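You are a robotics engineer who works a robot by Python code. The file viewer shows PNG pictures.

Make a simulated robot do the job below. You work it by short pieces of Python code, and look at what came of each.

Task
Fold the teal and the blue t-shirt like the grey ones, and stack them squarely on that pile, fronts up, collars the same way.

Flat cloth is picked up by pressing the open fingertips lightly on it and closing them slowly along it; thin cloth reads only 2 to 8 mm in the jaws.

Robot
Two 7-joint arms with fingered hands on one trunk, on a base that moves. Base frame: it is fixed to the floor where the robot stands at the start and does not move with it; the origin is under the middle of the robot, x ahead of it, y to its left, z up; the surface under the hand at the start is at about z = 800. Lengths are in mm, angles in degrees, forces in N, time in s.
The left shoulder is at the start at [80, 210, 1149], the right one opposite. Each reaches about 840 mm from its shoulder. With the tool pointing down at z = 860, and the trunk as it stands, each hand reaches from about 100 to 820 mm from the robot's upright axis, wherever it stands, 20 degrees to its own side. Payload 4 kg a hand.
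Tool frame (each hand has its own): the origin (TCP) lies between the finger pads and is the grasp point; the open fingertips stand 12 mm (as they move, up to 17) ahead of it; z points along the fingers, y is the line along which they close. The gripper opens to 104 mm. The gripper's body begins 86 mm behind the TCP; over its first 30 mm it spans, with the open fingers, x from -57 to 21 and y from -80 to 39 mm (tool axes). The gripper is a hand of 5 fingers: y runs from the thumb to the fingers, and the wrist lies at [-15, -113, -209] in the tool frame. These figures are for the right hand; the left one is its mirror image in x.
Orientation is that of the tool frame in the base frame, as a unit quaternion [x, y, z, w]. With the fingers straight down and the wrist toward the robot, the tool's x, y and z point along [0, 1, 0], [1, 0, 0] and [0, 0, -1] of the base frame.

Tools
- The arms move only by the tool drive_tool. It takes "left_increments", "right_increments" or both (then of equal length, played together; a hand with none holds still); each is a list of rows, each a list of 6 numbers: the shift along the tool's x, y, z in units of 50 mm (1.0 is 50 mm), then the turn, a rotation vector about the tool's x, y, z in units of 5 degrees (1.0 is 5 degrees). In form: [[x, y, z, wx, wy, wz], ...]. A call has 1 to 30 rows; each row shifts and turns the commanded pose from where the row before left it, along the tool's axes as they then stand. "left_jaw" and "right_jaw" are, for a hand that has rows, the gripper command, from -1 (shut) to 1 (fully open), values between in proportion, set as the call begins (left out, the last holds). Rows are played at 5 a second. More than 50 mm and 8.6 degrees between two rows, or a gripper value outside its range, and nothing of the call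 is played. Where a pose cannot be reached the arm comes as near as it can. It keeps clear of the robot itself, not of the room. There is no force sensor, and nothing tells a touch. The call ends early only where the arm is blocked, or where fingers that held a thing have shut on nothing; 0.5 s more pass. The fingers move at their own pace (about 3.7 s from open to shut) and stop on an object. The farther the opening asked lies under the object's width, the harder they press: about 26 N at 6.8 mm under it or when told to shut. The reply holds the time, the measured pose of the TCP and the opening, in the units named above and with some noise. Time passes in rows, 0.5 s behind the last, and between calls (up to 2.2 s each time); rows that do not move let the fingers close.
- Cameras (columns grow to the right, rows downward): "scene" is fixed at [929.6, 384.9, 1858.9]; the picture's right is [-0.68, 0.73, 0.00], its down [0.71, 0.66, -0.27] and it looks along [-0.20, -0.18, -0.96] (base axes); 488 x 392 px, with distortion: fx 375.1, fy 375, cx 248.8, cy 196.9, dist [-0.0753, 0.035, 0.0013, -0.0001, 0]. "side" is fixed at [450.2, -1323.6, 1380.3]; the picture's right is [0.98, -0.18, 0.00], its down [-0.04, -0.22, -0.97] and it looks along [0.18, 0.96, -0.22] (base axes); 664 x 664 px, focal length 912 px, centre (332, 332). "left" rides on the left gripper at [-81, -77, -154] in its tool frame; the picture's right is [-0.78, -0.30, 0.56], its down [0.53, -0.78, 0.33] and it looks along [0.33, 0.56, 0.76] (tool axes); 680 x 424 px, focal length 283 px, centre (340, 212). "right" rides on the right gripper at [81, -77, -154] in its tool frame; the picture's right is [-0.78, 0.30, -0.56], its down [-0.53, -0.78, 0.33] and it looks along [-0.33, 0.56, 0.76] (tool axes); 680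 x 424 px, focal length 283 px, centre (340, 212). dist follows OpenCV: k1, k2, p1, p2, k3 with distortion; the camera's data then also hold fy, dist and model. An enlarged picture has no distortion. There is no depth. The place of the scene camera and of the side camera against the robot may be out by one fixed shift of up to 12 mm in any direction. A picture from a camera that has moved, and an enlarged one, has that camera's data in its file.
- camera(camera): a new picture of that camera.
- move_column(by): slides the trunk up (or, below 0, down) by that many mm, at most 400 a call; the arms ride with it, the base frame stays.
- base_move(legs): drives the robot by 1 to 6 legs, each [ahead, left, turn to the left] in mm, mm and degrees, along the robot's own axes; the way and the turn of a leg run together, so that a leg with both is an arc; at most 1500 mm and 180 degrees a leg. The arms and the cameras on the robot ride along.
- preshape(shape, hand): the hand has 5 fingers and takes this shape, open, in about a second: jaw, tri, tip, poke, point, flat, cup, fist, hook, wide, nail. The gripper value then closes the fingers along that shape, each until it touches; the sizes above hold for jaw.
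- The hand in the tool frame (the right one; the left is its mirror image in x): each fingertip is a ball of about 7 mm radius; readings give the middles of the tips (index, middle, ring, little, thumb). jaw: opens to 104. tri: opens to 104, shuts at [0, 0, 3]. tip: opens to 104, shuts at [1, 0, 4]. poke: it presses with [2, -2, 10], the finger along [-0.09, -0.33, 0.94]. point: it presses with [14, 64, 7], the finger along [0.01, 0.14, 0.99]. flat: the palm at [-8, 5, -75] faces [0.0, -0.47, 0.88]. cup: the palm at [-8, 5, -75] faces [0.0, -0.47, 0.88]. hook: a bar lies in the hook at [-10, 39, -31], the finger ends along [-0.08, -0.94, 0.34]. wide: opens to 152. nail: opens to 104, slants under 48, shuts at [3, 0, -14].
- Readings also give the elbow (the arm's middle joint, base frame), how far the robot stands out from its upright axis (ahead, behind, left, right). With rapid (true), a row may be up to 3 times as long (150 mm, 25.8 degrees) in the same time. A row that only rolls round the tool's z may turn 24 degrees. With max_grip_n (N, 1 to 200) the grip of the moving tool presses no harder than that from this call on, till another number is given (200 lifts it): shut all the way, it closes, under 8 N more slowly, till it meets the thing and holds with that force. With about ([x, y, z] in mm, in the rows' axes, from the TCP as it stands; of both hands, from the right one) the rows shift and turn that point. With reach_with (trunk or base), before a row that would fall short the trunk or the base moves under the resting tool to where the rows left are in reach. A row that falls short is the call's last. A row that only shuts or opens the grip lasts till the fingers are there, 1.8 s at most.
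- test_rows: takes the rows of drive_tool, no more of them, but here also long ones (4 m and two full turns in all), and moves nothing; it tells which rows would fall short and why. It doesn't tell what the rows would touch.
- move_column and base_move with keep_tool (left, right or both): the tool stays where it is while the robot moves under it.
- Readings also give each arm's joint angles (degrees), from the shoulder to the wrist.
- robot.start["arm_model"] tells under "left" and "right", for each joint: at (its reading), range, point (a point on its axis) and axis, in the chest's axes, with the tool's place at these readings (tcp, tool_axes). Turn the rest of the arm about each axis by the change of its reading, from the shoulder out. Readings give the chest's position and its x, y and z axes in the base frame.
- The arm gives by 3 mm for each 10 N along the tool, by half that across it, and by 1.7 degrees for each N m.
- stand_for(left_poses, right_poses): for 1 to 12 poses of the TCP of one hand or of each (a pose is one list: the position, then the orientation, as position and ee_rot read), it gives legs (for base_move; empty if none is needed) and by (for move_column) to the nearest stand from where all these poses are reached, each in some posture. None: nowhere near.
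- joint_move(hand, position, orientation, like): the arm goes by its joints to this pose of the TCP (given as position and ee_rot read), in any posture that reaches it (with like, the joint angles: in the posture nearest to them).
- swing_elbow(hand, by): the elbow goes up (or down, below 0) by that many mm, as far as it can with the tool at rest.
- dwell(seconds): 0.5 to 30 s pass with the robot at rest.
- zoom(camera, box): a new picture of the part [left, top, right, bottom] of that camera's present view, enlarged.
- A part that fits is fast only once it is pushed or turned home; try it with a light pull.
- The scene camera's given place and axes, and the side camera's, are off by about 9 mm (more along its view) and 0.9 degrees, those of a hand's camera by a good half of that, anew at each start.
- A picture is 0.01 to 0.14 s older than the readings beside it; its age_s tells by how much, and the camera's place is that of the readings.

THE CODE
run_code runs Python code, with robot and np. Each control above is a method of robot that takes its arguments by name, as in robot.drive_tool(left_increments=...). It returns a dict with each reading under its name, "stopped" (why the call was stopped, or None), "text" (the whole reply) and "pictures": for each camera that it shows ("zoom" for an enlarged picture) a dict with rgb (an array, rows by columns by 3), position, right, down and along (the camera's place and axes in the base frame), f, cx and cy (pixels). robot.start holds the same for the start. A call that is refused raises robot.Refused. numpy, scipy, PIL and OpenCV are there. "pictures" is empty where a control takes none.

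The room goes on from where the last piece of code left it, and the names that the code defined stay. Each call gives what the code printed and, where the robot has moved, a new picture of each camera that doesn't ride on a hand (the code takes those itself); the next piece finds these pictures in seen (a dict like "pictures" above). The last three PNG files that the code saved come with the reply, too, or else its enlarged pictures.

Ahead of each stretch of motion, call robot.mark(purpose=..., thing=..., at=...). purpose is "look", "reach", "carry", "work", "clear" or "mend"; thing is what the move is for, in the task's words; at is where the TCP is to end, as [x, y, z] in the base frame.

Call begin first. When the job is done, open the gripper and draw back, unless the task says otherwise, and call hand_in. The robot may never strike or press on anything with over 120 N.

Request:
begin()

```text
The code runs in /workdir/runs/start0.
time_s: 0.0
left_position: [287.2, 379.2, 1047.2]
left_ee_rot: [0.706, 0.708, -0.001, 0.0]
left_finger_gap: 103.7
left_shape: jaw
left_fingertips: [[-5.6, 57.9, 3.2], [11.0, 58.6, 3.9], [27.5, 60.9, -0.1], [42.1, 57.1, -18.6], [0.0, -58.9, 2.4]]
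left_joint angles: [-78.3, -66.4, 142.3, 127.1, 89.4, -109.3, 12.0]
left_elbow: [13.0, 471.0, 1014.0]
right_position: [594.7, 44.9, 1054.8]
right_ee_rot: [0.707, 0.707, -0.001, 0.0]
right_finger_gap: 103.7
right_shape: jaw
right_fingertips: [[6.2, 57.9, 2.8], [-11.2, 59.3, 3.1], [-27.5, 59.3, 0.3], [-42.4, 57.9, -19.2], [-0.1, -59.2, 2.1]]
right_joint angles: [-33.8, 70.9, 5.3, 66.8, -23.5, -102.8, 18.2]
right_elbow: [309.0, -54.0, 1031.0]
trunk travel left (down, up): [-524.0, 316.0]
robot x, y, heading: [0.5, -1.2, -0.2]
stands out: [670.0, 270.0, 530.0, 300.0]
chest position: [2.3, 1.9, 1148.4]
chest axes: [[1.0, 0.0, -0.002], [0.0, 1.0, -0.0017], [0.002, 0.0017, 1.0]]
at 0 s; pictures: scene, side
```

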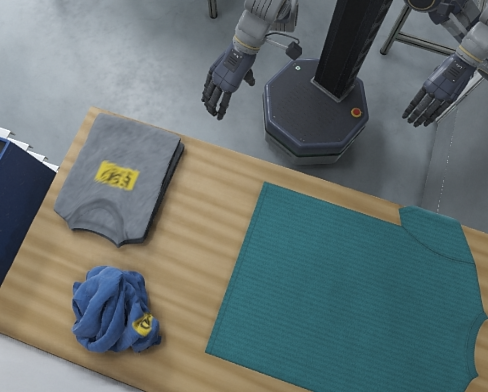

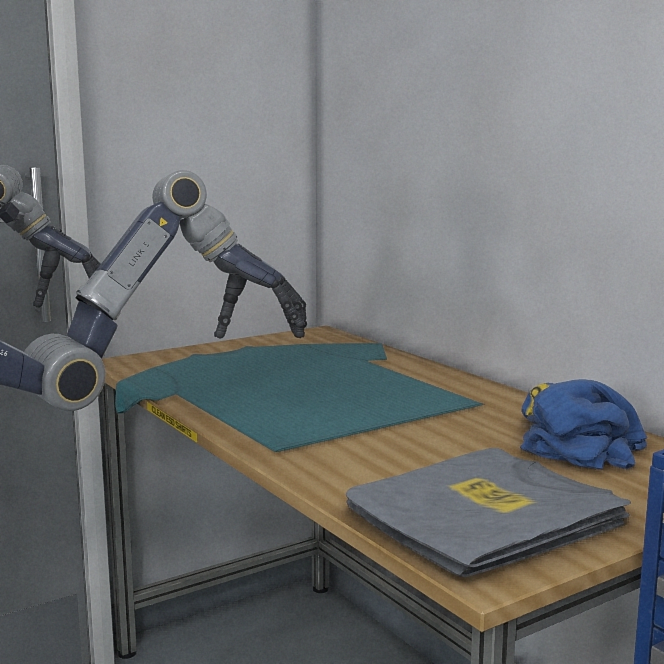

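```python
import numpy as np, cv2, json
from PIL import Image
print(robot.start.keys())
print(json.dumps(robot.start['arm_model'],default=lambda o: np.array(o).tolist()))
for k,v in robot.start['pictures'].items():
    print(k,{a:b for a,b in v.items() if a!='rgb'})
z=robot.zoom(camera='scene',box=[40,100,200,260])
print({a:b for a,b in z['pictures']['zoom'].items() if a!='rgb'}, z['pictures']['zoom']['rgb'].shape)
z2=robot.zoom(camera='scene',box=[50,245,180,375])
z3=robot.zoom(camera='side',box=[330,360,664,620])
```

```text
dict_keys(['stopped', 'text', 'time_s', 'left_position', 'left_ee_rot', 'left_finger_gap', 'left_shape', 'left_fingertips', 'left_joint angles', 'left_elbow', 'right_position', 'right_ee_rot', 'right_finger_gap', 'right_shape', 'right_fingertips', 'right_joint angles', 'right_elbow', 'trunk travel left (down, up)', 'robot x, y, heading', 'stands out', 'chest position', 'chest axes', 'pictures', 'arm_model'])
{"left": {"at": [-78.25, -66.43, 142.34, 127.12, 89.4, -109.26, 12.01], "range": [[-107.0, 107.0], [-66.0, 124.0], [-147.0, 147.0], [2.0, 147.0], [-164.0, 164.0], [-115.0, 115.0], [-172.0, 172.0]], "point": [[77.5, 207.9, 70.6], [77.7, 208.1, 0.6], [61.0, 288.9, -35.3], [11.3, 468.8, -133.6], [59.3, 430.4, -57.2], [168.8, 390.3, 110.2], [211.1, 390.4, 54.4]], "axis": [[-0.002, -0.0017, 1.0], [-0.9791, -0.2036, -0.0023], [0.1858, -0.898, 0.3988], [0.8259, -0.0771, -0.5585], [-0.5366, 0.1965, -0.8207], [-0.1645, -0.9782, -0.1267], [-0.6043, -0.0016, 0.7968]], "slides": [false, false, false, false, false, false, false], "tcp": [282.9, 375.7, -98.7], "tool_axes": [[-0.0014, 1.0, 0.001], [1.0, 0.0014, 0.0031], [0.0031, 0.001, -1.0]]}, "right": {"at": [-33.84, 70.86, 5.29, 66.75, -23.48, -102.8, 18.17], "range": [[-107.0, 107.0], [-66.0, 124.0], [-147.0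, 147.0], [2.0, 147.0], [-164.0, 164.0], [-115.0, 115.0], [-172.0, 172.0]], "point": [[77.5, -212.1, 69.9], [77.7, -211.9, -0.1], [148.4, -164.6, -29.4], [306.9, -56.0, -116.5], [353.0, -35.8, -32.4], [476.3, 26.0, 117.9], [518.6, 26.1, 62.1]], "axis": [[0.002, 0.0017, -1.0], [0.5568, -0.8306, -0.0003], [0.7854, 0.5266, -0.3253], [0.5295, -0.8438, -0.0874], [0.6045, 0.303, 0.7367], [0.2485, -0.9504, 0.187], [0.6041, 0.0012, -0.7969]], "slides": [false, false, false, false, false, false, false], "tcp": [590.4, 41.3, -91.0], "tool_axes": [[0.0, 1.0, 0.0015], [1.0, 0.0, 0.0029], [0.0029, 0.0015, -1.0]]}}
scene {'position': array([ 929.6,  384.9, 1858.9]), 'right': array([-0.6813,  0.732 ,  0.    ]), 'down': array([ 0.7053,  0.6564, -0.2677]), 'along': array([-0.1959, -0.1823, -0.9635]), 'f': 375.1, 'cx': 248.8, 'cy': 196.9, 'fy': 375.0, 'dist': array([-0.0753,  0.035 ,  0.0013, -0.0001,  0.    ]), 'model': 'radial', 'age_s': 0.068}
right {'position': array([ 518.4,  126. , 1208.3]), 'right': array([ 0.297 , -0.7746,  0.5583]), 'down': array([-0.7765, -0.5363, -0.3309]), 'along': array([ 0.5558, -0.3353, -0.7607]), 'f': 283.4, 'cx': 340.0, 'cy': 212.0, 'age_s': 0.052}
left {'position': array([ 210.4,  298.2, 1202.2]), 'right': array([-0.2945, -0.7783, -0.5546]), 'down': array([-0.7781,  0.5322, -0.3337]), 'along': array([ 0.5548,  0.3333, -0.7623]), 'f': 283.4, 'cx': 340.0, 'cy': 212.0, 'age_s': 0.047}
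side {'position': array([  450.2, -1323.6,  1380.3]), 'right': array([ 0.9832, -0.1825,  0.    ]), 'down': array([-0.0407, -0.2193, -0.9748]), 'along': array([ 0.1779,  0.9584, -0.223 ]), 'f': 912.2, 'cx': 332.0, 'cy': 332.0, 'age_s': 0.087}
{'position': array([ 929.6,  384.9, 1858.9]), 'right': array([-0.6813,  0.732 ,  0.    ]), 'down': array([ 0.7053,  0.6564, -0.2677]), 'along': array([-0.1959, -0.1823, -0.9635]), 'f': 896.4, 'cx': 558.1, 'cy': 237.9, 'age_s': 0.068} (392, 488, 3)
at 0 s; pictures: 002_zoom.png, 003_zoom.png, 004_zoom.png
```

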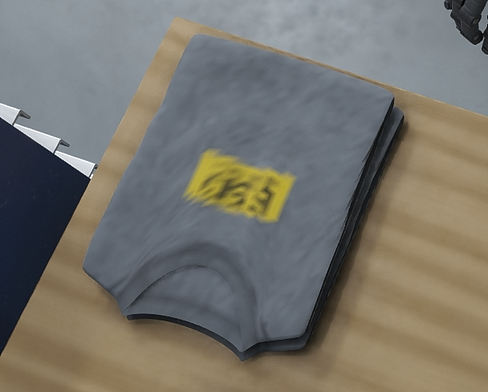

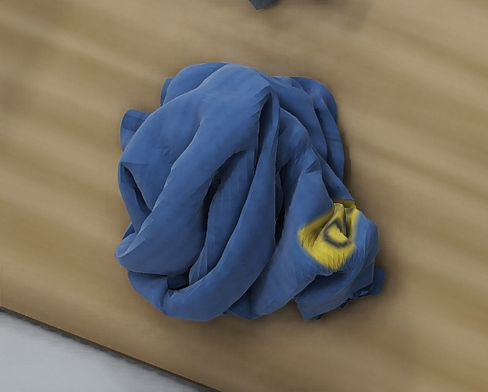

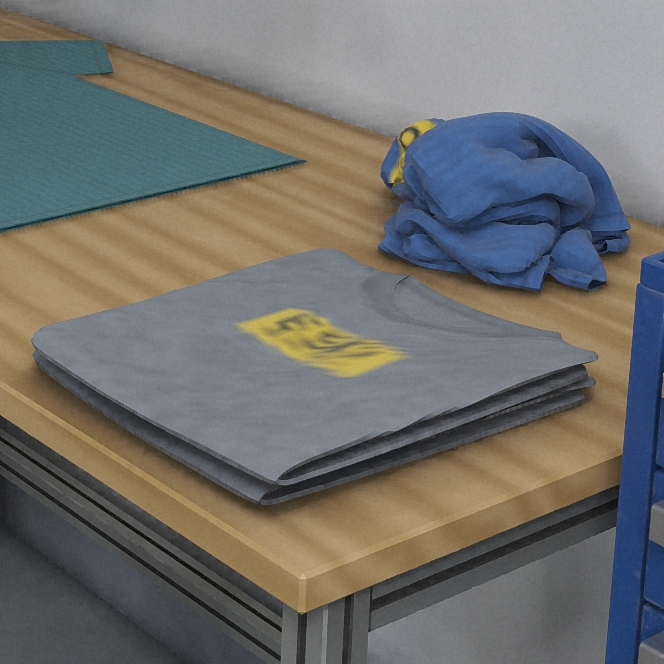

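```python
from scipy.spatial.transform import Rotation as Rot
def proj(cam,P):
    P=np.asarray(P,float); d=P-np.asarray(cam['position'])
    x=d@np.asarray(cam['right']); y=d@np.asarray(cam['down']); z=d@np.asarray(cam['along'])
    x=x/z;y=y/z
    if 'dist' in cam and cam.get('dist') is not None:
        k1,k2,p1,p2,k3=cam['dist']; r2=x*x+y*y
        s=1+k1*r2+k2*r2**2+k3*r2**3
        x,y=x*s+2*p1*x*y+p2*(r2+2*x*x), y*s+p1*(r2+2*y*y)+2*p2*x*y
    u=cam['f']*x+cam['cx']; v=cam.get('fy',cam['f'])*y+cam['cy']
    u=np.where(z>1,u,-1e4)
    return np.stack([u,v],-1)
def ray(cam,uv):
    x=(uv[0]-cam['cx'])/cam['f']; y=(uv[1]-cam['cy'])/cam.get('fy',cam['f'])
    if 'dist' in cam and cam.get('dist') is not None:
        x,y=cv2.undistortPoints(np.array([[[x,y]]],float),np.eye(3),np.array(cam['dist'],float))[0,0]
    d=x*np.asarray(cam['right'])+y*np.asarray(cam['down'])+np.asarray(cam['along'])
    return np.asarray(cam['position'],float),d/np.linalg.norm(d)
def hit(cam,uv,z=800):
    o,d=ray(cam,uv); return o+d*(z-o[2])/d[2]
def tri(*obs):
    A=np.zeros((3,3));b=np.zeros(3);R=[]
    for c,uv in obs:
        o,d=ray(c,uv);M=np.eye(3)-np.outer(d,d);A+=M;b+=M@o;R.append((o,M))
    p=np.linalg.solve(A,b)
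    return p,[round(float(np.linalg.norm(M@(p-o))),1) for o,M in R]
def ortho(cam,x0,x1,y0,y1,z=800,s=1.0,grid=100,name=None):
    # up = +x, left = +y
    xs=np.arange(x1,x0,-1/s); ys=np.arange(y1,y0,-1/s)
    X,Y=np.meshgrid(xs,ys,indexing='ij')
    uv=proj(cam,np.stack([X,Y,np.full_like(X,z)],-1)).astype(np.float32)
    im=cv2.remap(np.ascontiguousarray(cam['rgb']),uv[...,0],uv[...,1],cv2.INTER_CUBIC)
    if grid:
        ov=im.copy()
        for x in range(int(np.ceil(x0/grid))*grid,int(x1)+1,grid):
            r=int(round((x1-x)*s)); cv2.line(ov,(0,r),(im.shape[1],r),(255,255,255),1)
        for y in range(int(np.ceil(y0/grid))*grid,int(y1)+1,grid):
            c=int(round((y1-y)*s)); cv2.line(ov,(c,0),(c,im.shape[0]),(255,255,255),1)
        im=cv2.addWeighted(im,0.75,ov,0.25,0)
        for x in range(int(np.ceil(x0/grid))*grid,int(x1)+1,grid):
            r=int(round((x1-x)*s)); cv2.putText(im,str(x),(2,r-2),0,0.4,(255,0,0),1)
        for y in range(int(np.ceil(y0/grid))*grid,int(y1)+1,grid):
            c=int(round((y1-y)*s)); cv2.putText(im,str(y),(c+2,12),0,0.4,(255,0,0),1)
    if name: Image.fromarray(im).save(name)
    return im
def shot(c): return robot.camera(camera=c)['pictures'][c]
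def save(c,name,k=1):
    im=c['rgb'] if isinstance(c,dict) else c
    if k!=1: im=cv2.resize(im,None,fx=k,fy=k,interpolation=cv2.INTER_CUBIC)
    Image.fromarray(im).save(name)
sc0=shot('scene');sd0=shot('side');L0=shot('left');R0=shot('right')
ortho(sc0,100,1500,-700,1200,s=0.6,name='o.png')
save(L0,'l.png',1.5);save(R0,'r.png',1.5)
```

```text
at 0 s; pictures: o.png, l.png, r.png
```

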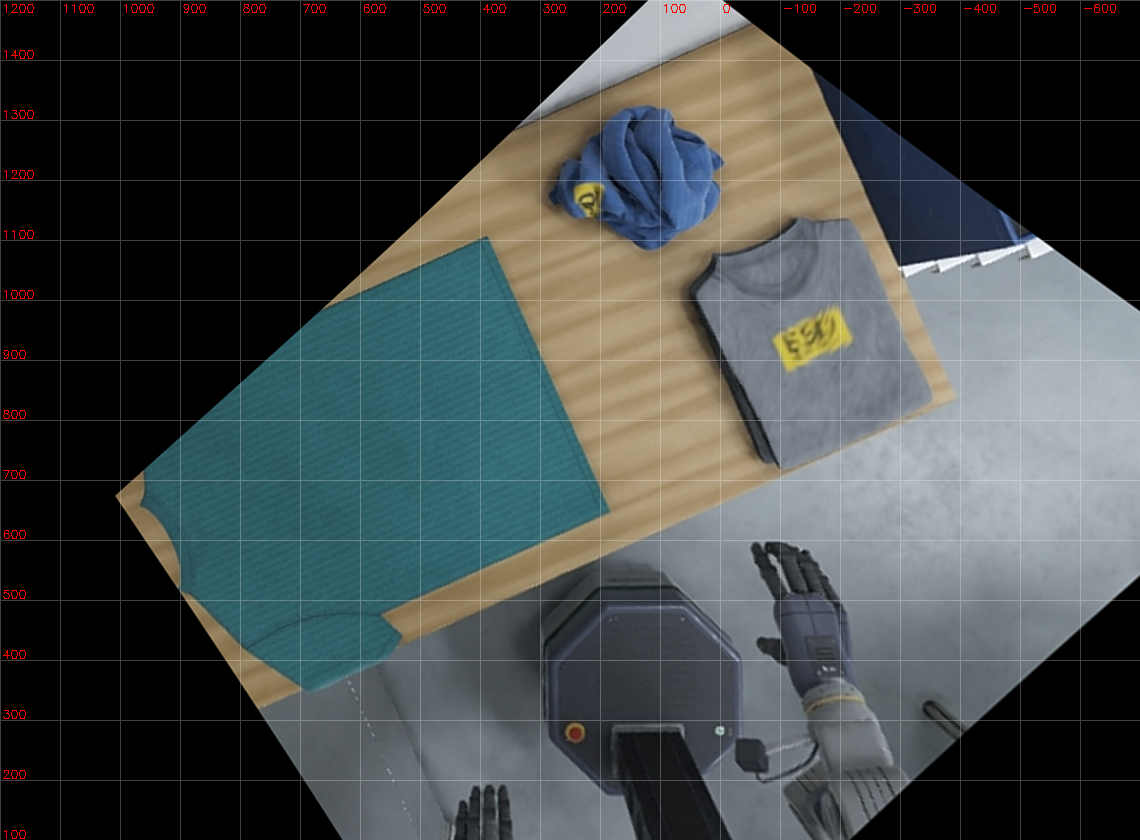

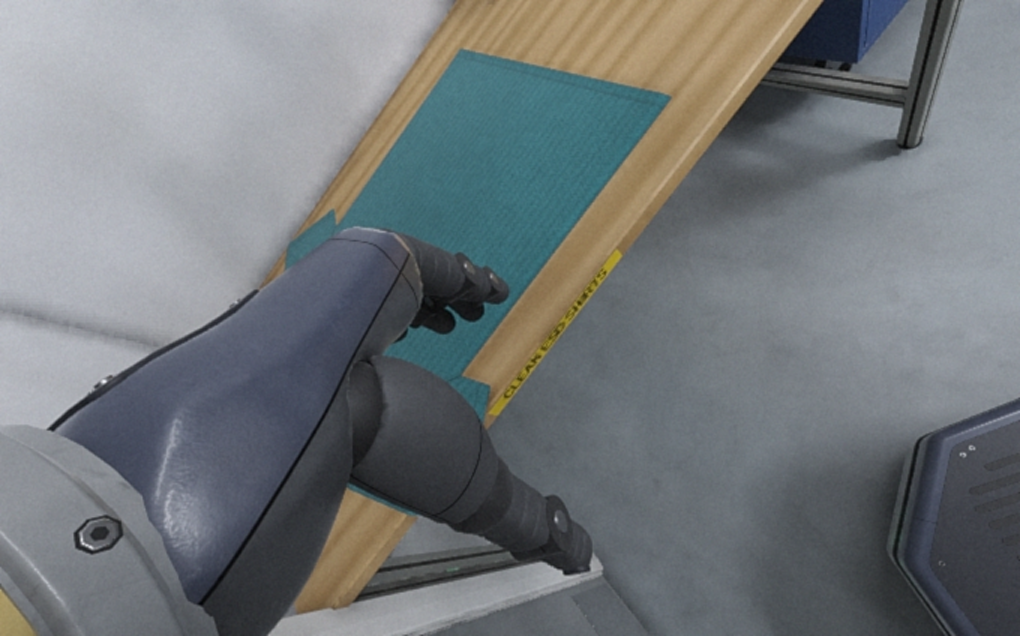

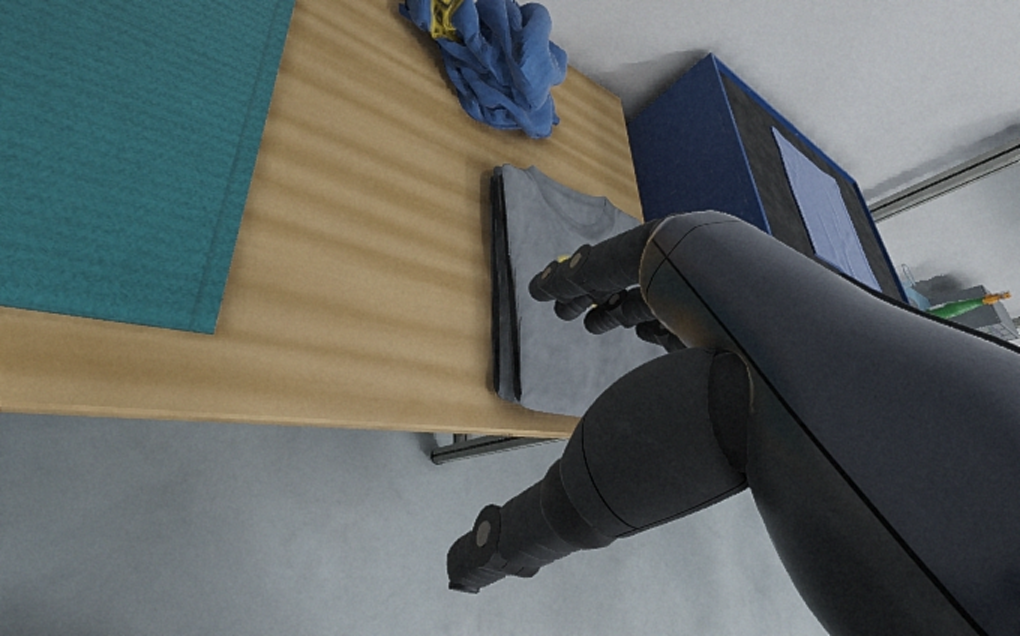

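```python
TH=np.radians(23.9)
RT=np.array([[np.cos(TH),-np.sin(TH),0],[np.sin(TH),np.cos(TH),0],[0,0,1]])
def W(p): return np.asarray(p,float)@RT.T   # table->base
def T(p): return np.asarray(p,float)@RT     # base->table
def tcam(c):
    d=dict(c)
    for k in ['position','right','down','along']: d[k]=T(c[k])
    return d
ims=[ortho(tcam(c),450,1450,-800,1100,s=0.6) for c in (sc0,sd0,L0,R0)]
save(np.vstack(ims[:2]),'a.png');save(np.vstack(ims[2:]),'b.png')
z=robot.zoom(camera='side',box=[90,280,510,500])
save(z['pictures']['zoom'],'c.png',1.5)
```

```text
at 0 s; pictures: a.png, b.png, c.png
```

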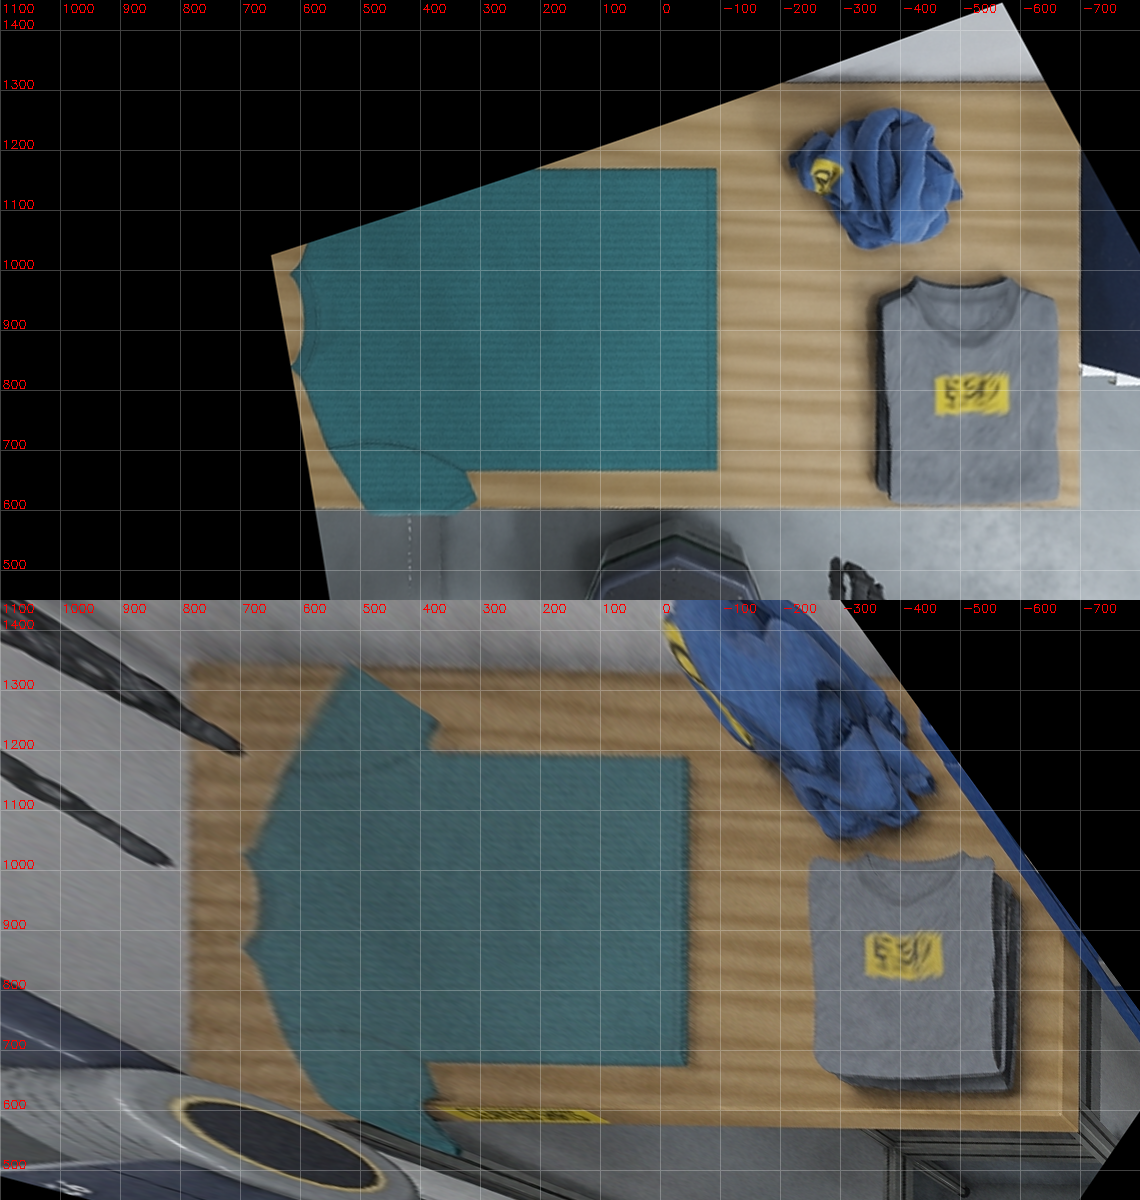

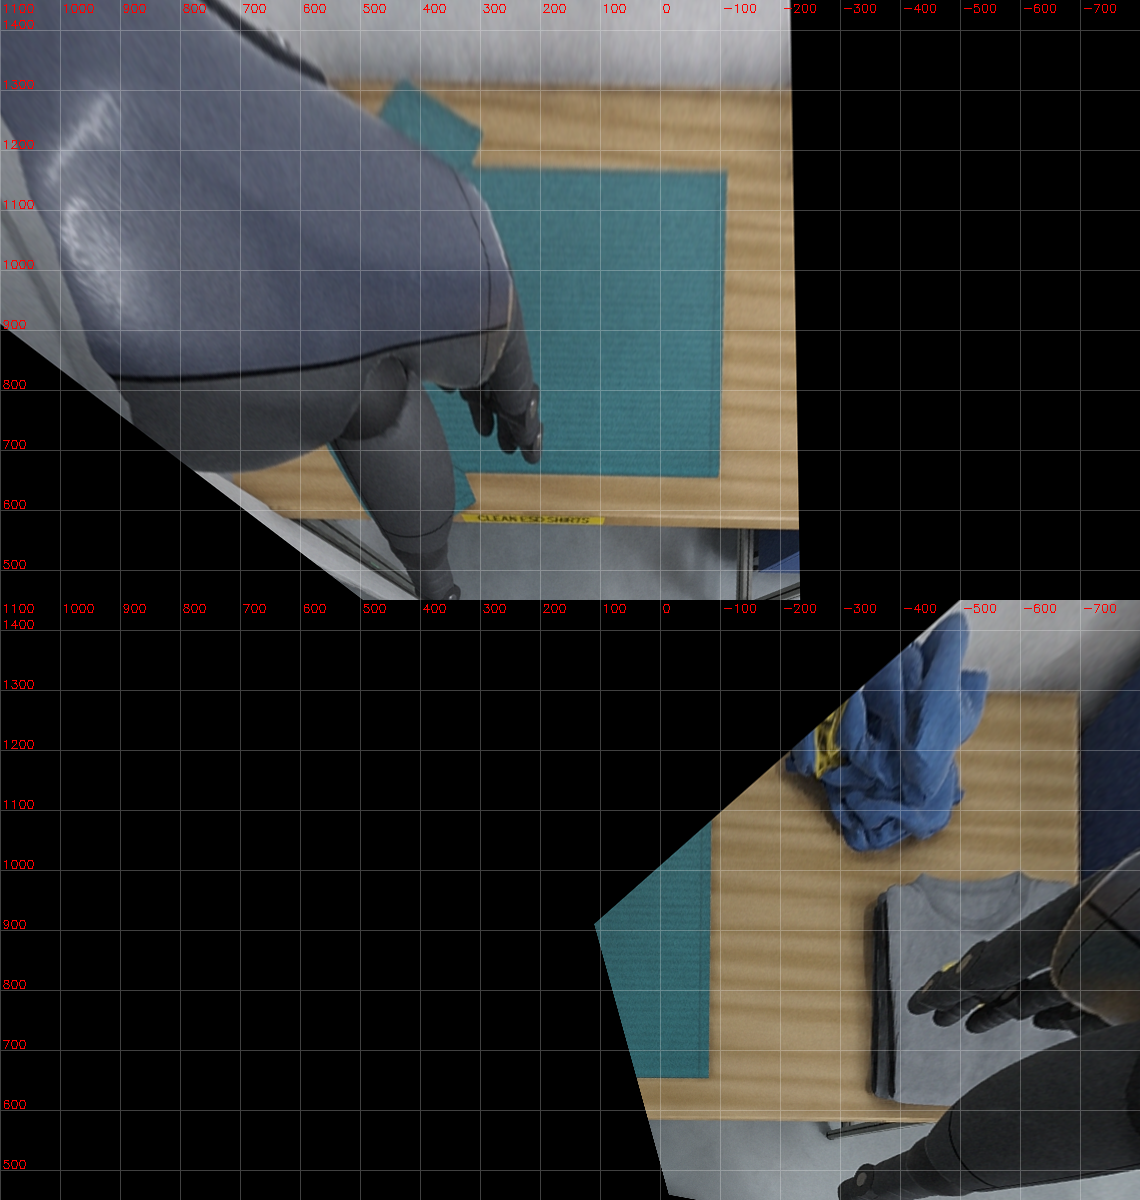

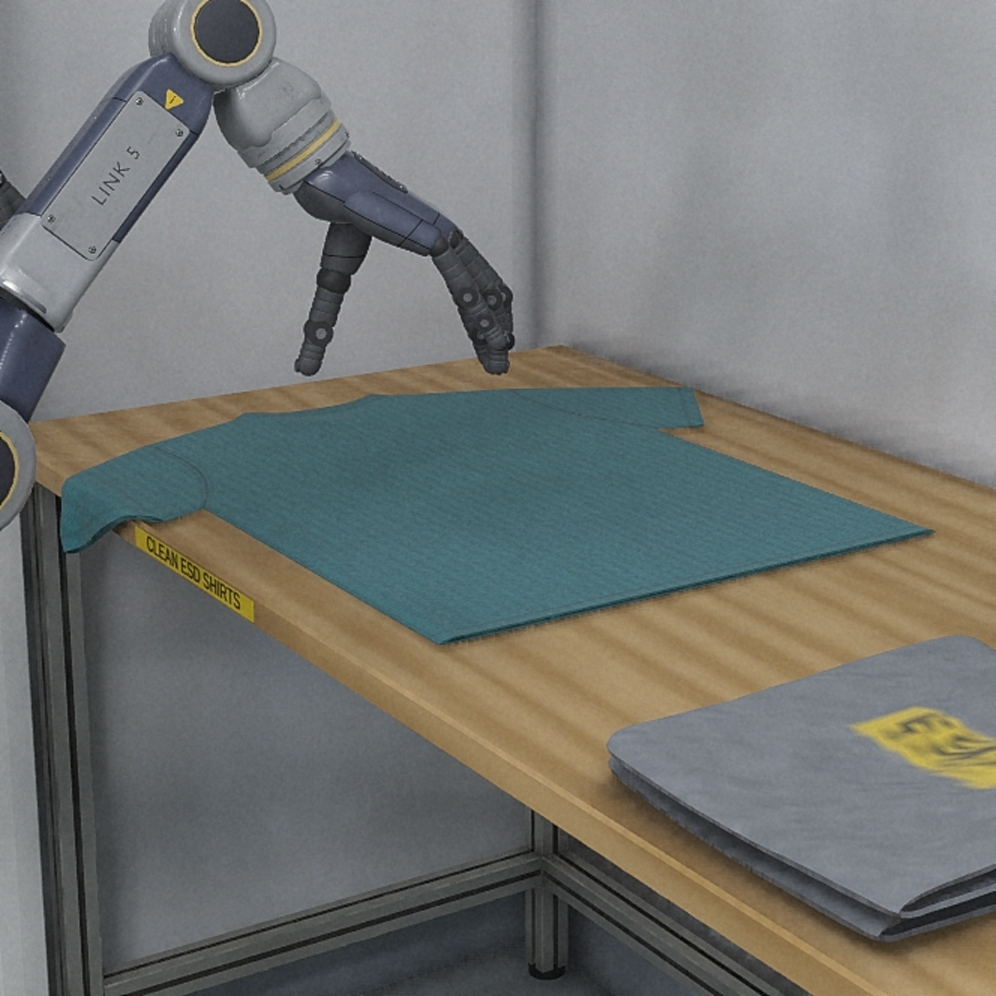

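```python
import time
def zoom(c,box): return robot.zoom(camera=c,box=box)['pictures']['zoom']
za=zoom('side',[440,470,650,600]); save(za,'a.png',1.5)
zb=zoom('right',[290,90,450,290]); save(zb,'b.png',1.5)
zc=zoom('side',[335,430,505,600]); save(zc,'c.png',1.5)
```

```text
at 0 s; pictures: a.png, b.png, c.png
```

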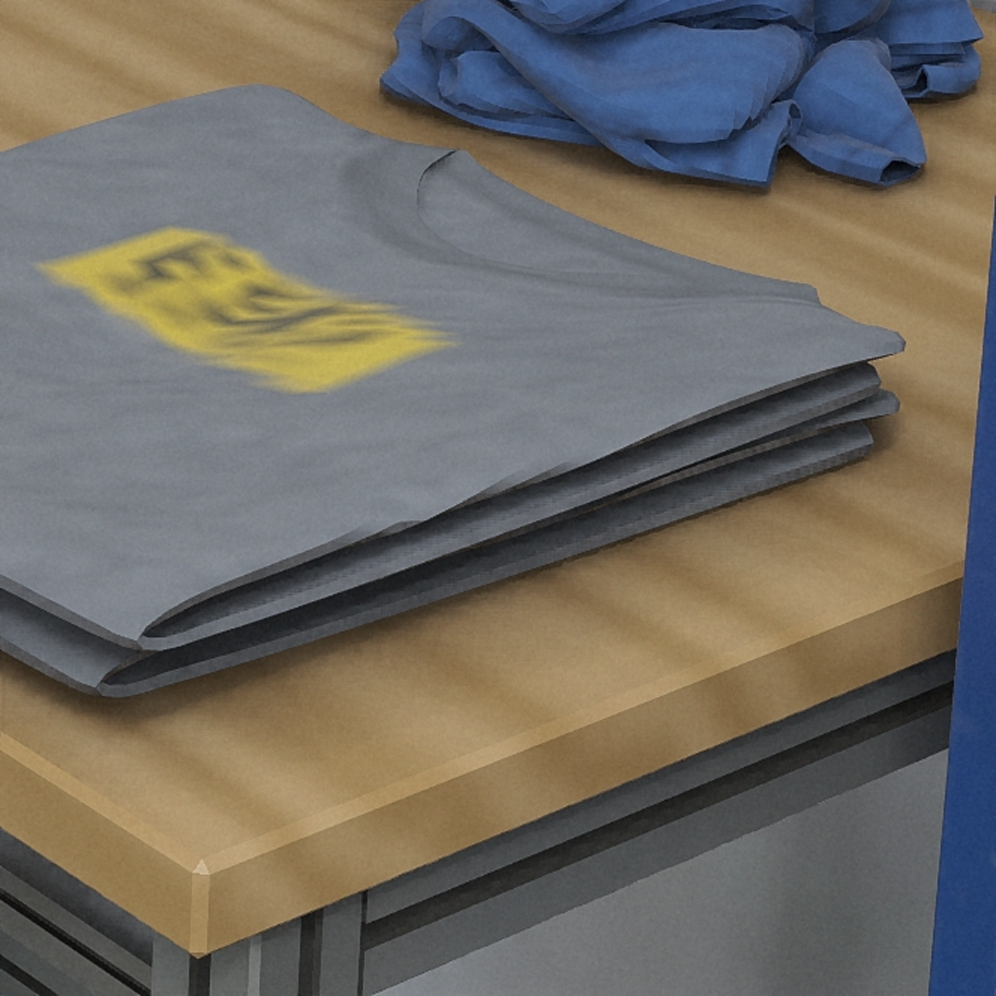

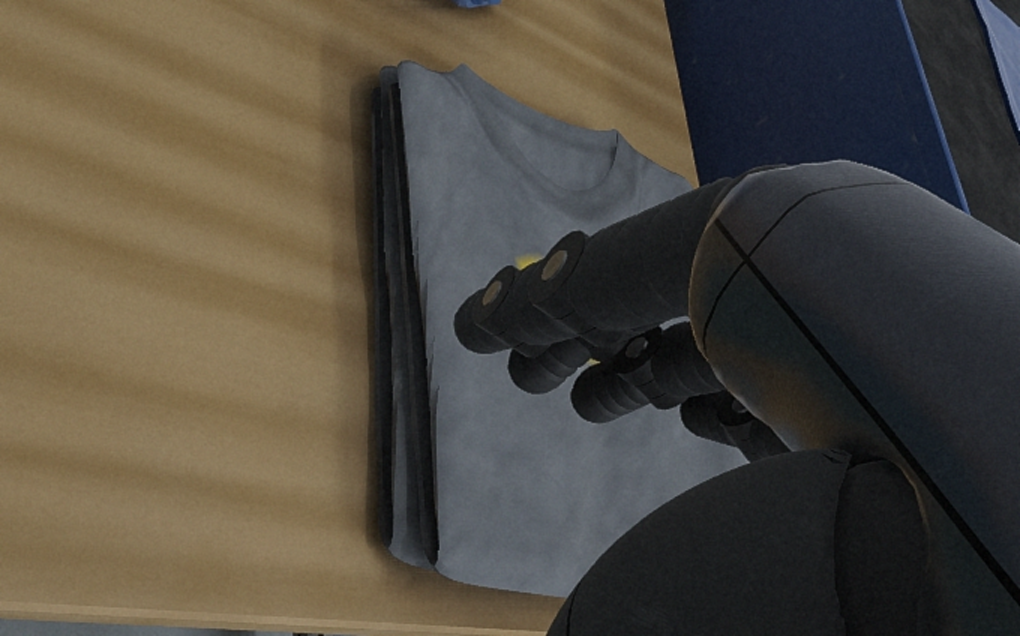

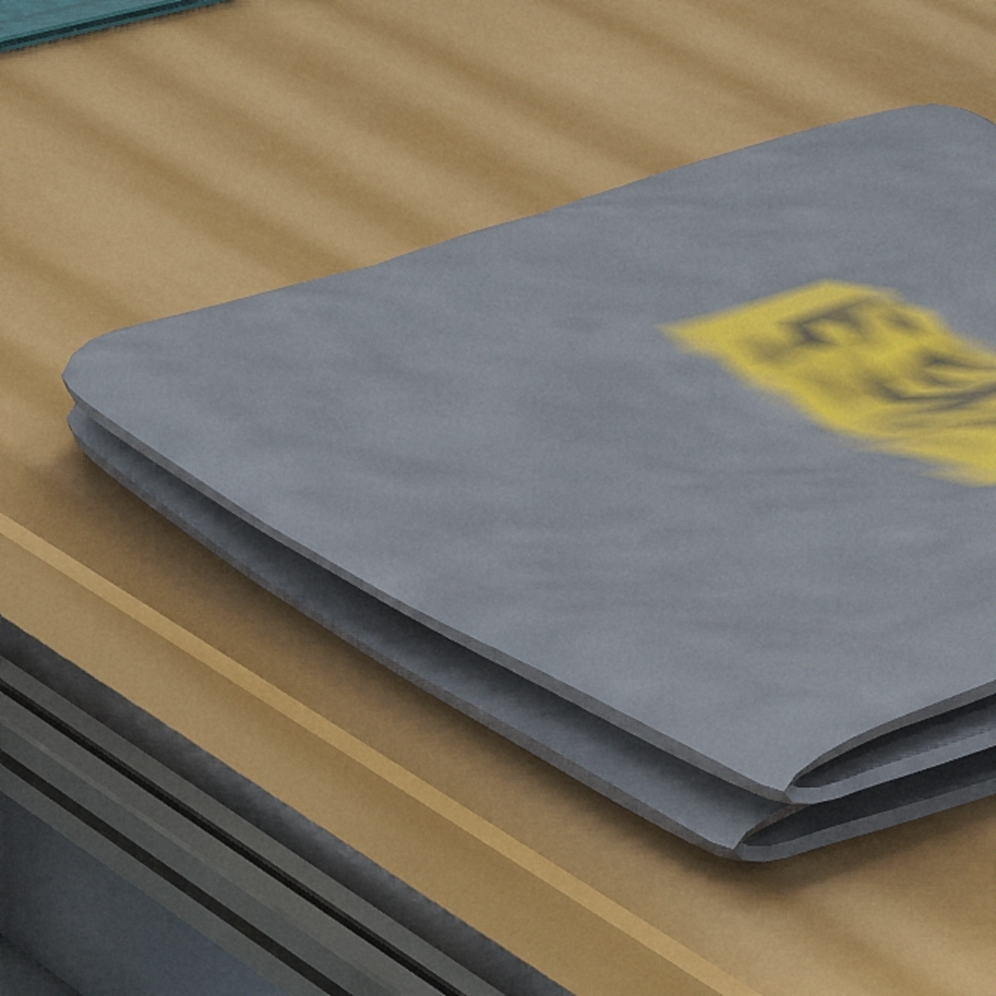

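```python
SZ={'scene':(488,392),'side':(664,664),'left':(680,424),'right':(680,424)}
def montage(items,name,r=16,px=240,cols=5):
    tiles=[];cams=[]
    for i,(c,uv) in enumerate(items):
        w,h=SZ[c]; rr=max(r,1)
        W_=w/6/2;H_=h/6/2
        u=min(max(uv[0],W_),w-W_);v=min(max(uv[1],H_),h-H_)
        z=zoom(c,[u-W_,v-H_,u+W_,v+H_])
        full=shot(c); o,d=ray(full,uv); q=proj(z,o+d*1000)
        half=60
        k=px/(2*half)
        M=np.array([[k,0,px/2-k*q[0]],[0,k,px/2-k*q[1]]])
        t=cv2.warpAffine(z['rgb'],M,(px,px),flags=cv2.INTER_CUBIC)
        cz=dict(z);cz['f']=z['f']*k;cz['cx']=k*z['cx']+M[0,2];cz['cy']=k*z['cy']+M[1,2];cz['rgb']=t.copy();cz['name']=c
        cv2.putText(t,f"{i} {c}",(3,14),0,0.5,(255,0,0),1)
        tiles.append(t);cams.append(cz)
    while len(tiles)%cols: tiles.append(np.zeros_like(tiles[0]))
    save(np.vstack([np.hstack(tiles[j:j+cols]) for j in range(0,len(tiles),cols)]),name)
    return cams
items=[('scene',(264,182)),('scene',(206,352)),('scene',(90,107)),('scene',(401,226)),('scene',(486,320)),
('side',(276,450)),('side',(483,405)),('side',(482,615)),('side',(176,395)),('side',(192,355)),
('left',(447,65)),('left',(309,33)),('left',(309,251)),('left',(222,140)),('side',(385,359)),
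('right',(143,222)),('right',(414,66)),('scene',(120,247)),('side',(513,457)),('right',(354,111)),
('scene',(72,229)),('side',(610,490)),('right',(404,131)),('side',(220,333)),('scene',(210,112))]
mc=montage(items,'m.png',px=200)
```

```text
at 0 s; pictures: m.png
```

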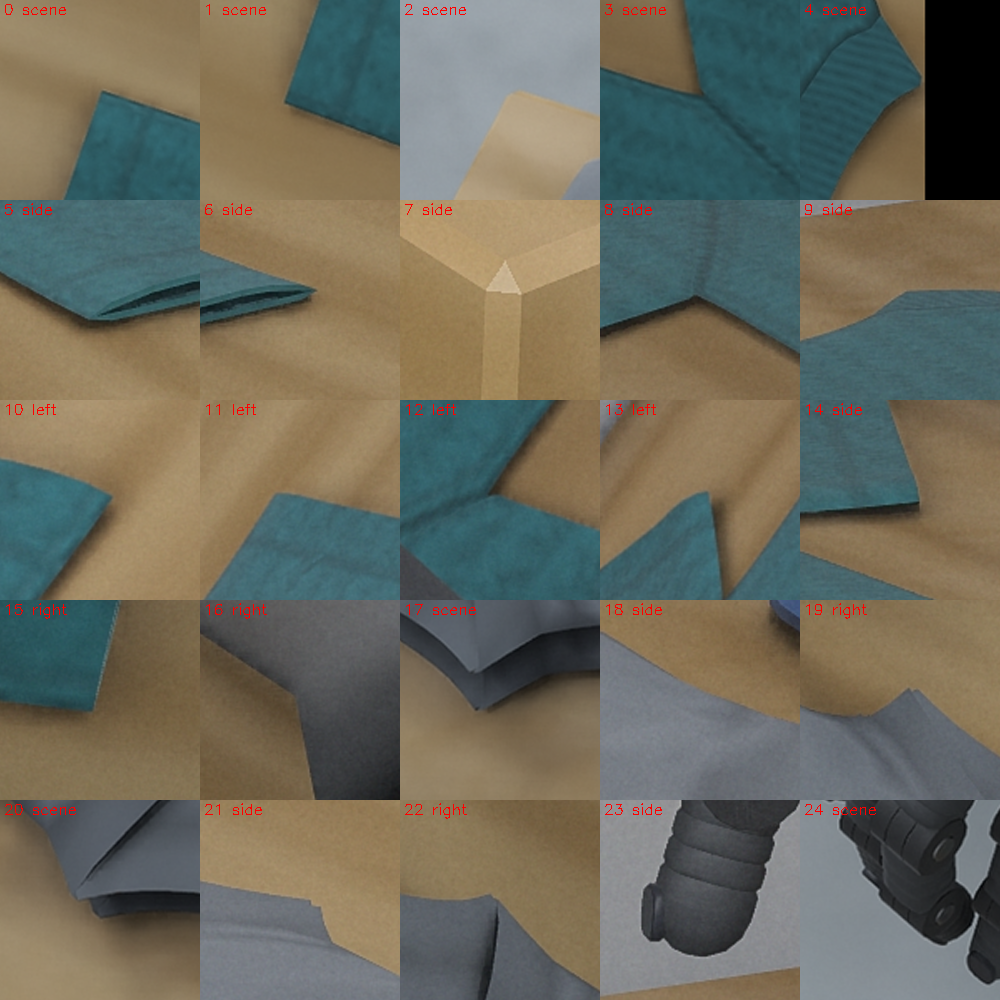

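```python
from scipy.optimize import least_squares
def tile(mc,i,u,v,px=200,cols=5): return (mc[i],(u-(i%cols)*px,v-(i//cols)*px))
obs={'A':[(0,103,93),(5,92,317),(10,111,496),(15,94,710)],'B':[(1,286,102),(6,315,290),(11,277,493)],
'C':[(2,514,91),(7,505,285)],'D':[(3,700,97),(8,696,296),(12,496,494)],'E':[(4,921,77),(9,907,292)],'F':[(13,708,491),(14,918,502)],
'G':[(17,476,672),(19,912,689)],'H':[(20,77,897),(21,315,903),(22,494,896)],'th':[(23,706,915)]}
OB=[(k,)+tile(mc,*o) for k,l in obs.items() for o in l]
st=robot.start
def pose(r,h): return np.array(r[h+'_position'],float),Rot.from_quat(r[h+'_ee_rot']).as_matrix()
p,Rr=pose(st,'right'); known={'th':p+Rr@np.array(st['right_fingertips'][4])}
names=['scene','side','left','right']; pn=[k for k in obs if k not in known]
def corr(c,x):
    # x: rotvec (deg) and shift, both in the camera's own axes
    B=np.stack([c['right'],c['down'],c['along']],1).astype(float)
    B2=B@Rot.from_rotvec(np.radians(x[:3])).as_matrix()
    d=dict(c); d['right'],d['down'],d['along']=B2.T; d['position']=np.asarray(c['position'],float)+B@x[3:6]; return d
P0=np.array([tri(*[(c,uv) for kk,c,uv in OB if kk==k])[0] for k in pn])
def res(x):
    C={n:x[6*i:6*i+6] for i,n in enumerate(names)}; P=dict(zip(pn,x[24:].reshape(-1,3))); P.update(known); r=[]
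    for k,c,uv in OB:
        o,d=ray(corr(c,C[c['name']]),uv); e=P[k]-o; r+=list((e-d*(e@d))/1.0)
    for n in names:
        s=(0.6,9) if n in('scene','side') else (0.35,3)
        r+=list(C[n][:3]/s[0])+list(C[n][3:]/s[1])
    for k in 'BDEF': r.append((P[k][2]-P['A'][2])/1.5)
    r.append((P['C'][2]+6-P['A'][2])/2); r.append((P['A'][2]-803)/5)
    return np.array(r)
s=least_squares(res,np.r_[np.zeros(24),P0.ravel()])
CAL={n:s.x[6*i:6*i+6] for i,n in enumerate(names)}
np.set_printoptions(precision=1,suppress=True,linewidth=160)
for n in names: print(n,np.round(CAL[n],2).tolist())
for k,pp in zip(pn,s.x[24:].reshape(-1,3)): print(k,T(pp))
print(s.cost, np.abs(s.fun[:3*len(OB)]).max())
```

```text
scene [0.42, 0.35, 0.78, 2.86, -4.48, 4.61]
side [-0.24, -0.0, -0.07, 5.27, 5.59, -6.24]
left [-0.51, -0.11, -0.38, -3.05, 0.07, 1.22]
right [-0.19, -0.04, 0.06, 1.68, -0.96, 6.07]
A [653.9 -86.4 803.6]
B [1154.1  -93.4  803.8]
C [ 582.7 -688.7  799.5]
D [656.6 330.1 802.3]
E [835.5 616.8 804.2]
F [1207.5  304.7  804.5]
G [ 963.3 -418.1  824.1]
H [ 966.7 -566.8  824. ]
10.947209472246893 0.7783085394183615
at 0 s; pictures: none, as the robot has not moved
```

```python
def cc(c,n): 
    d=tcam(corr(c,CAL[n])); d['name']=n; return d
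def look(n): return cc(shot(n),n)
def zl(n,box): return cc(zoom(n,box),n)
S=look('scene');D=look('side');Lc=look('left');Rc=look('right')
print('table BL',hit(D,(321,326)),'FL',hit(D,(104,357)), 'BR',hit(Rc,(414,66)))
def hitp(c,uv,ax,val):
    o,d=ray(c,uv); return o+d*(val-o[ax])/d[ax]
for a in (1290,1300,1320): print('room corner',hitp(D,(318,200),0,a))
print('floor/wall',hit(D,(150,640),0),hit(D,(230,612),0),hit(D,(60,600),0),hit(D,(122,657),0),hit(D,(320,592),0))
print('left cam: frame bottom',hit(Lc,(400,378),0))
print('cabinet', [tri((Rc,(475,36)),(S,(0,0)))[1]])
save(ortho(S,550,1350,-750,750,s=0.8,z=803),'a.png')
save(ortho(D,550,1350,-750,750,s=0.8,z=803),'b.png')
save(zl('side',[0,0,332,664]),'c.png',1.4)
```

```text
table BL [1289.1  717.8  800. ] FL [648.3 729.8 800. ] BR [1285.3 -696.   800. ]
room corner [1290.   733.2 1157.2]
room corner [1300.   748.2 1155.6]
room corner [1320.   778.4 1152.5]
floor/wall [723.7 708.7   0. ] [971.6 714.5   0. ] [ 590.9 1055.2    0. ] [630.5 675.    0. ] [1247.9  663.7    0. ]
left cam: frame bottom [562.  668.9   0. ]
cabinet [[177.6, 177.6]]
at 0 s; pictures: a.png, b.png, c.png
```

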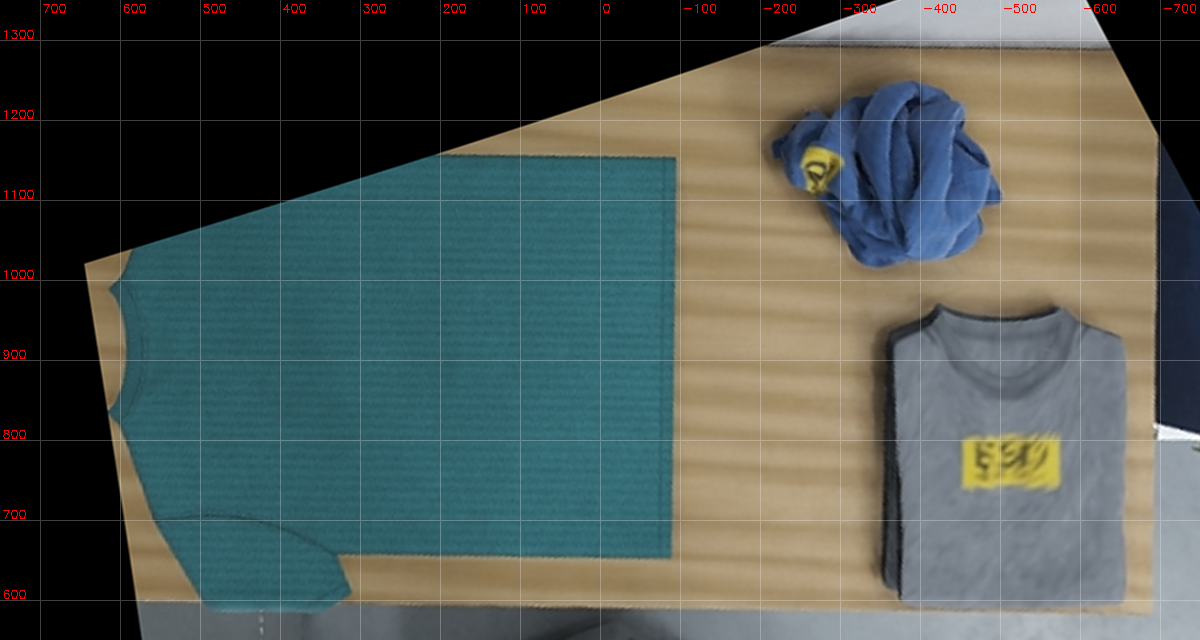

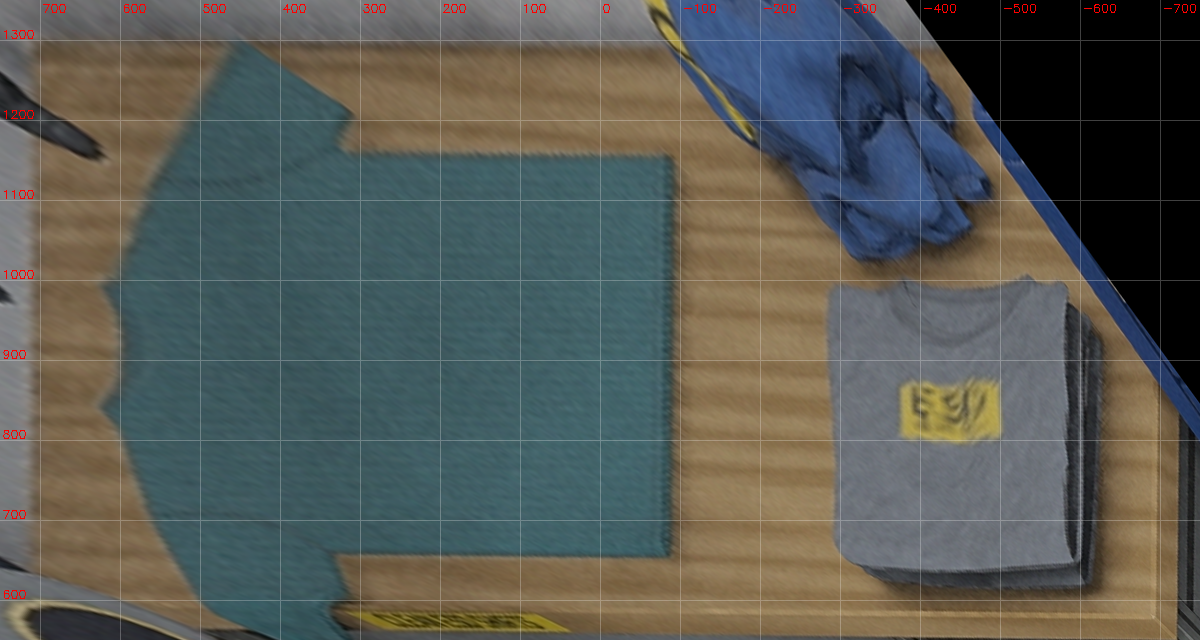

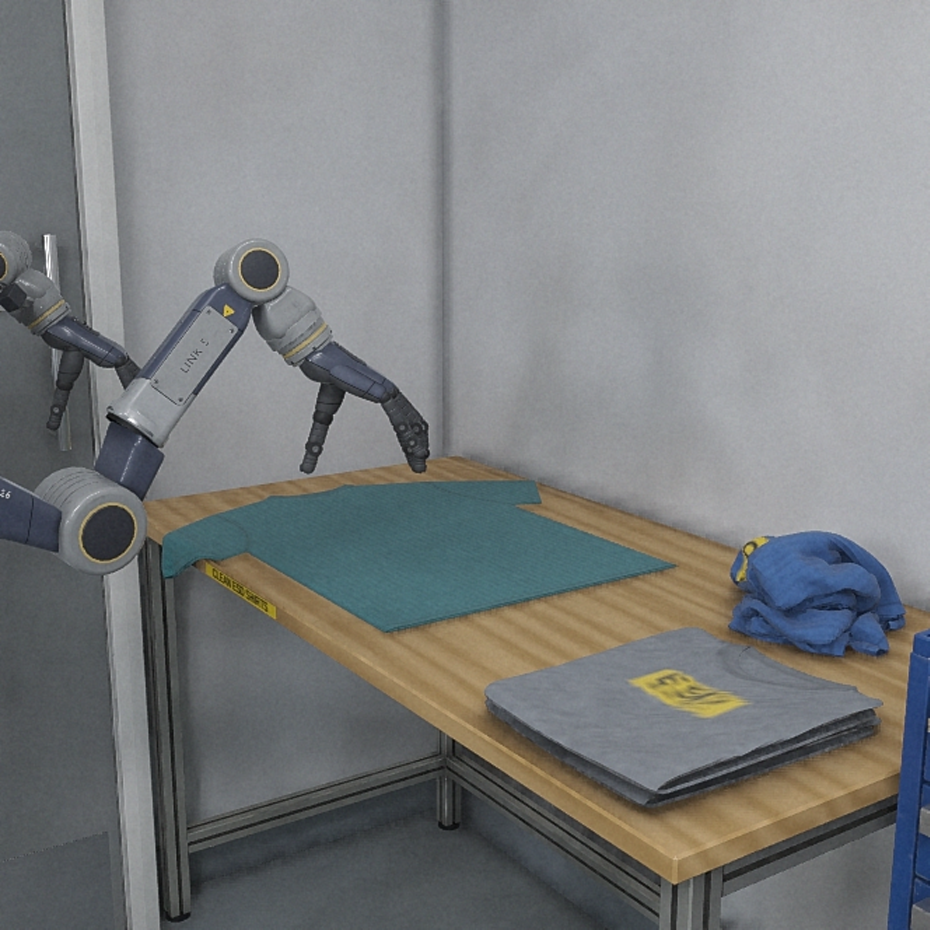

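```python
TH=np.radians(23.25)
RT=np.array([[np.cos(TH),-np.sin(TH),0],[np.sin(TH),np.cos(TH),0],[0,0,1]])
S=look('scene');D=look('side');Lc=look('left');Rc=look('right')
print('cabinet',hitp(D,(655,452),1,-705),hitp(Rc,(475,36),1,-705),hitp(Rc,(511,155),1,-705))
a=ortho(zl('scene',[40,100,200,260]),550,1000,-700,-300,s=2,z=826,grid=50)
save(a,'a.png')
zz=zoom('scene',[250,0,420,170]);save(zz,'b.png',2)
save(ortho(S,550,1350,-750,750,s=0.8,z=803),'c.png')
```

```text
cabinet [ 863.7 -705.   955.2] [1236.1 -705.   983.7] [ 863.2 -705.   982.9]
at 0 s; pictures: a.png, b.png, c.png
```

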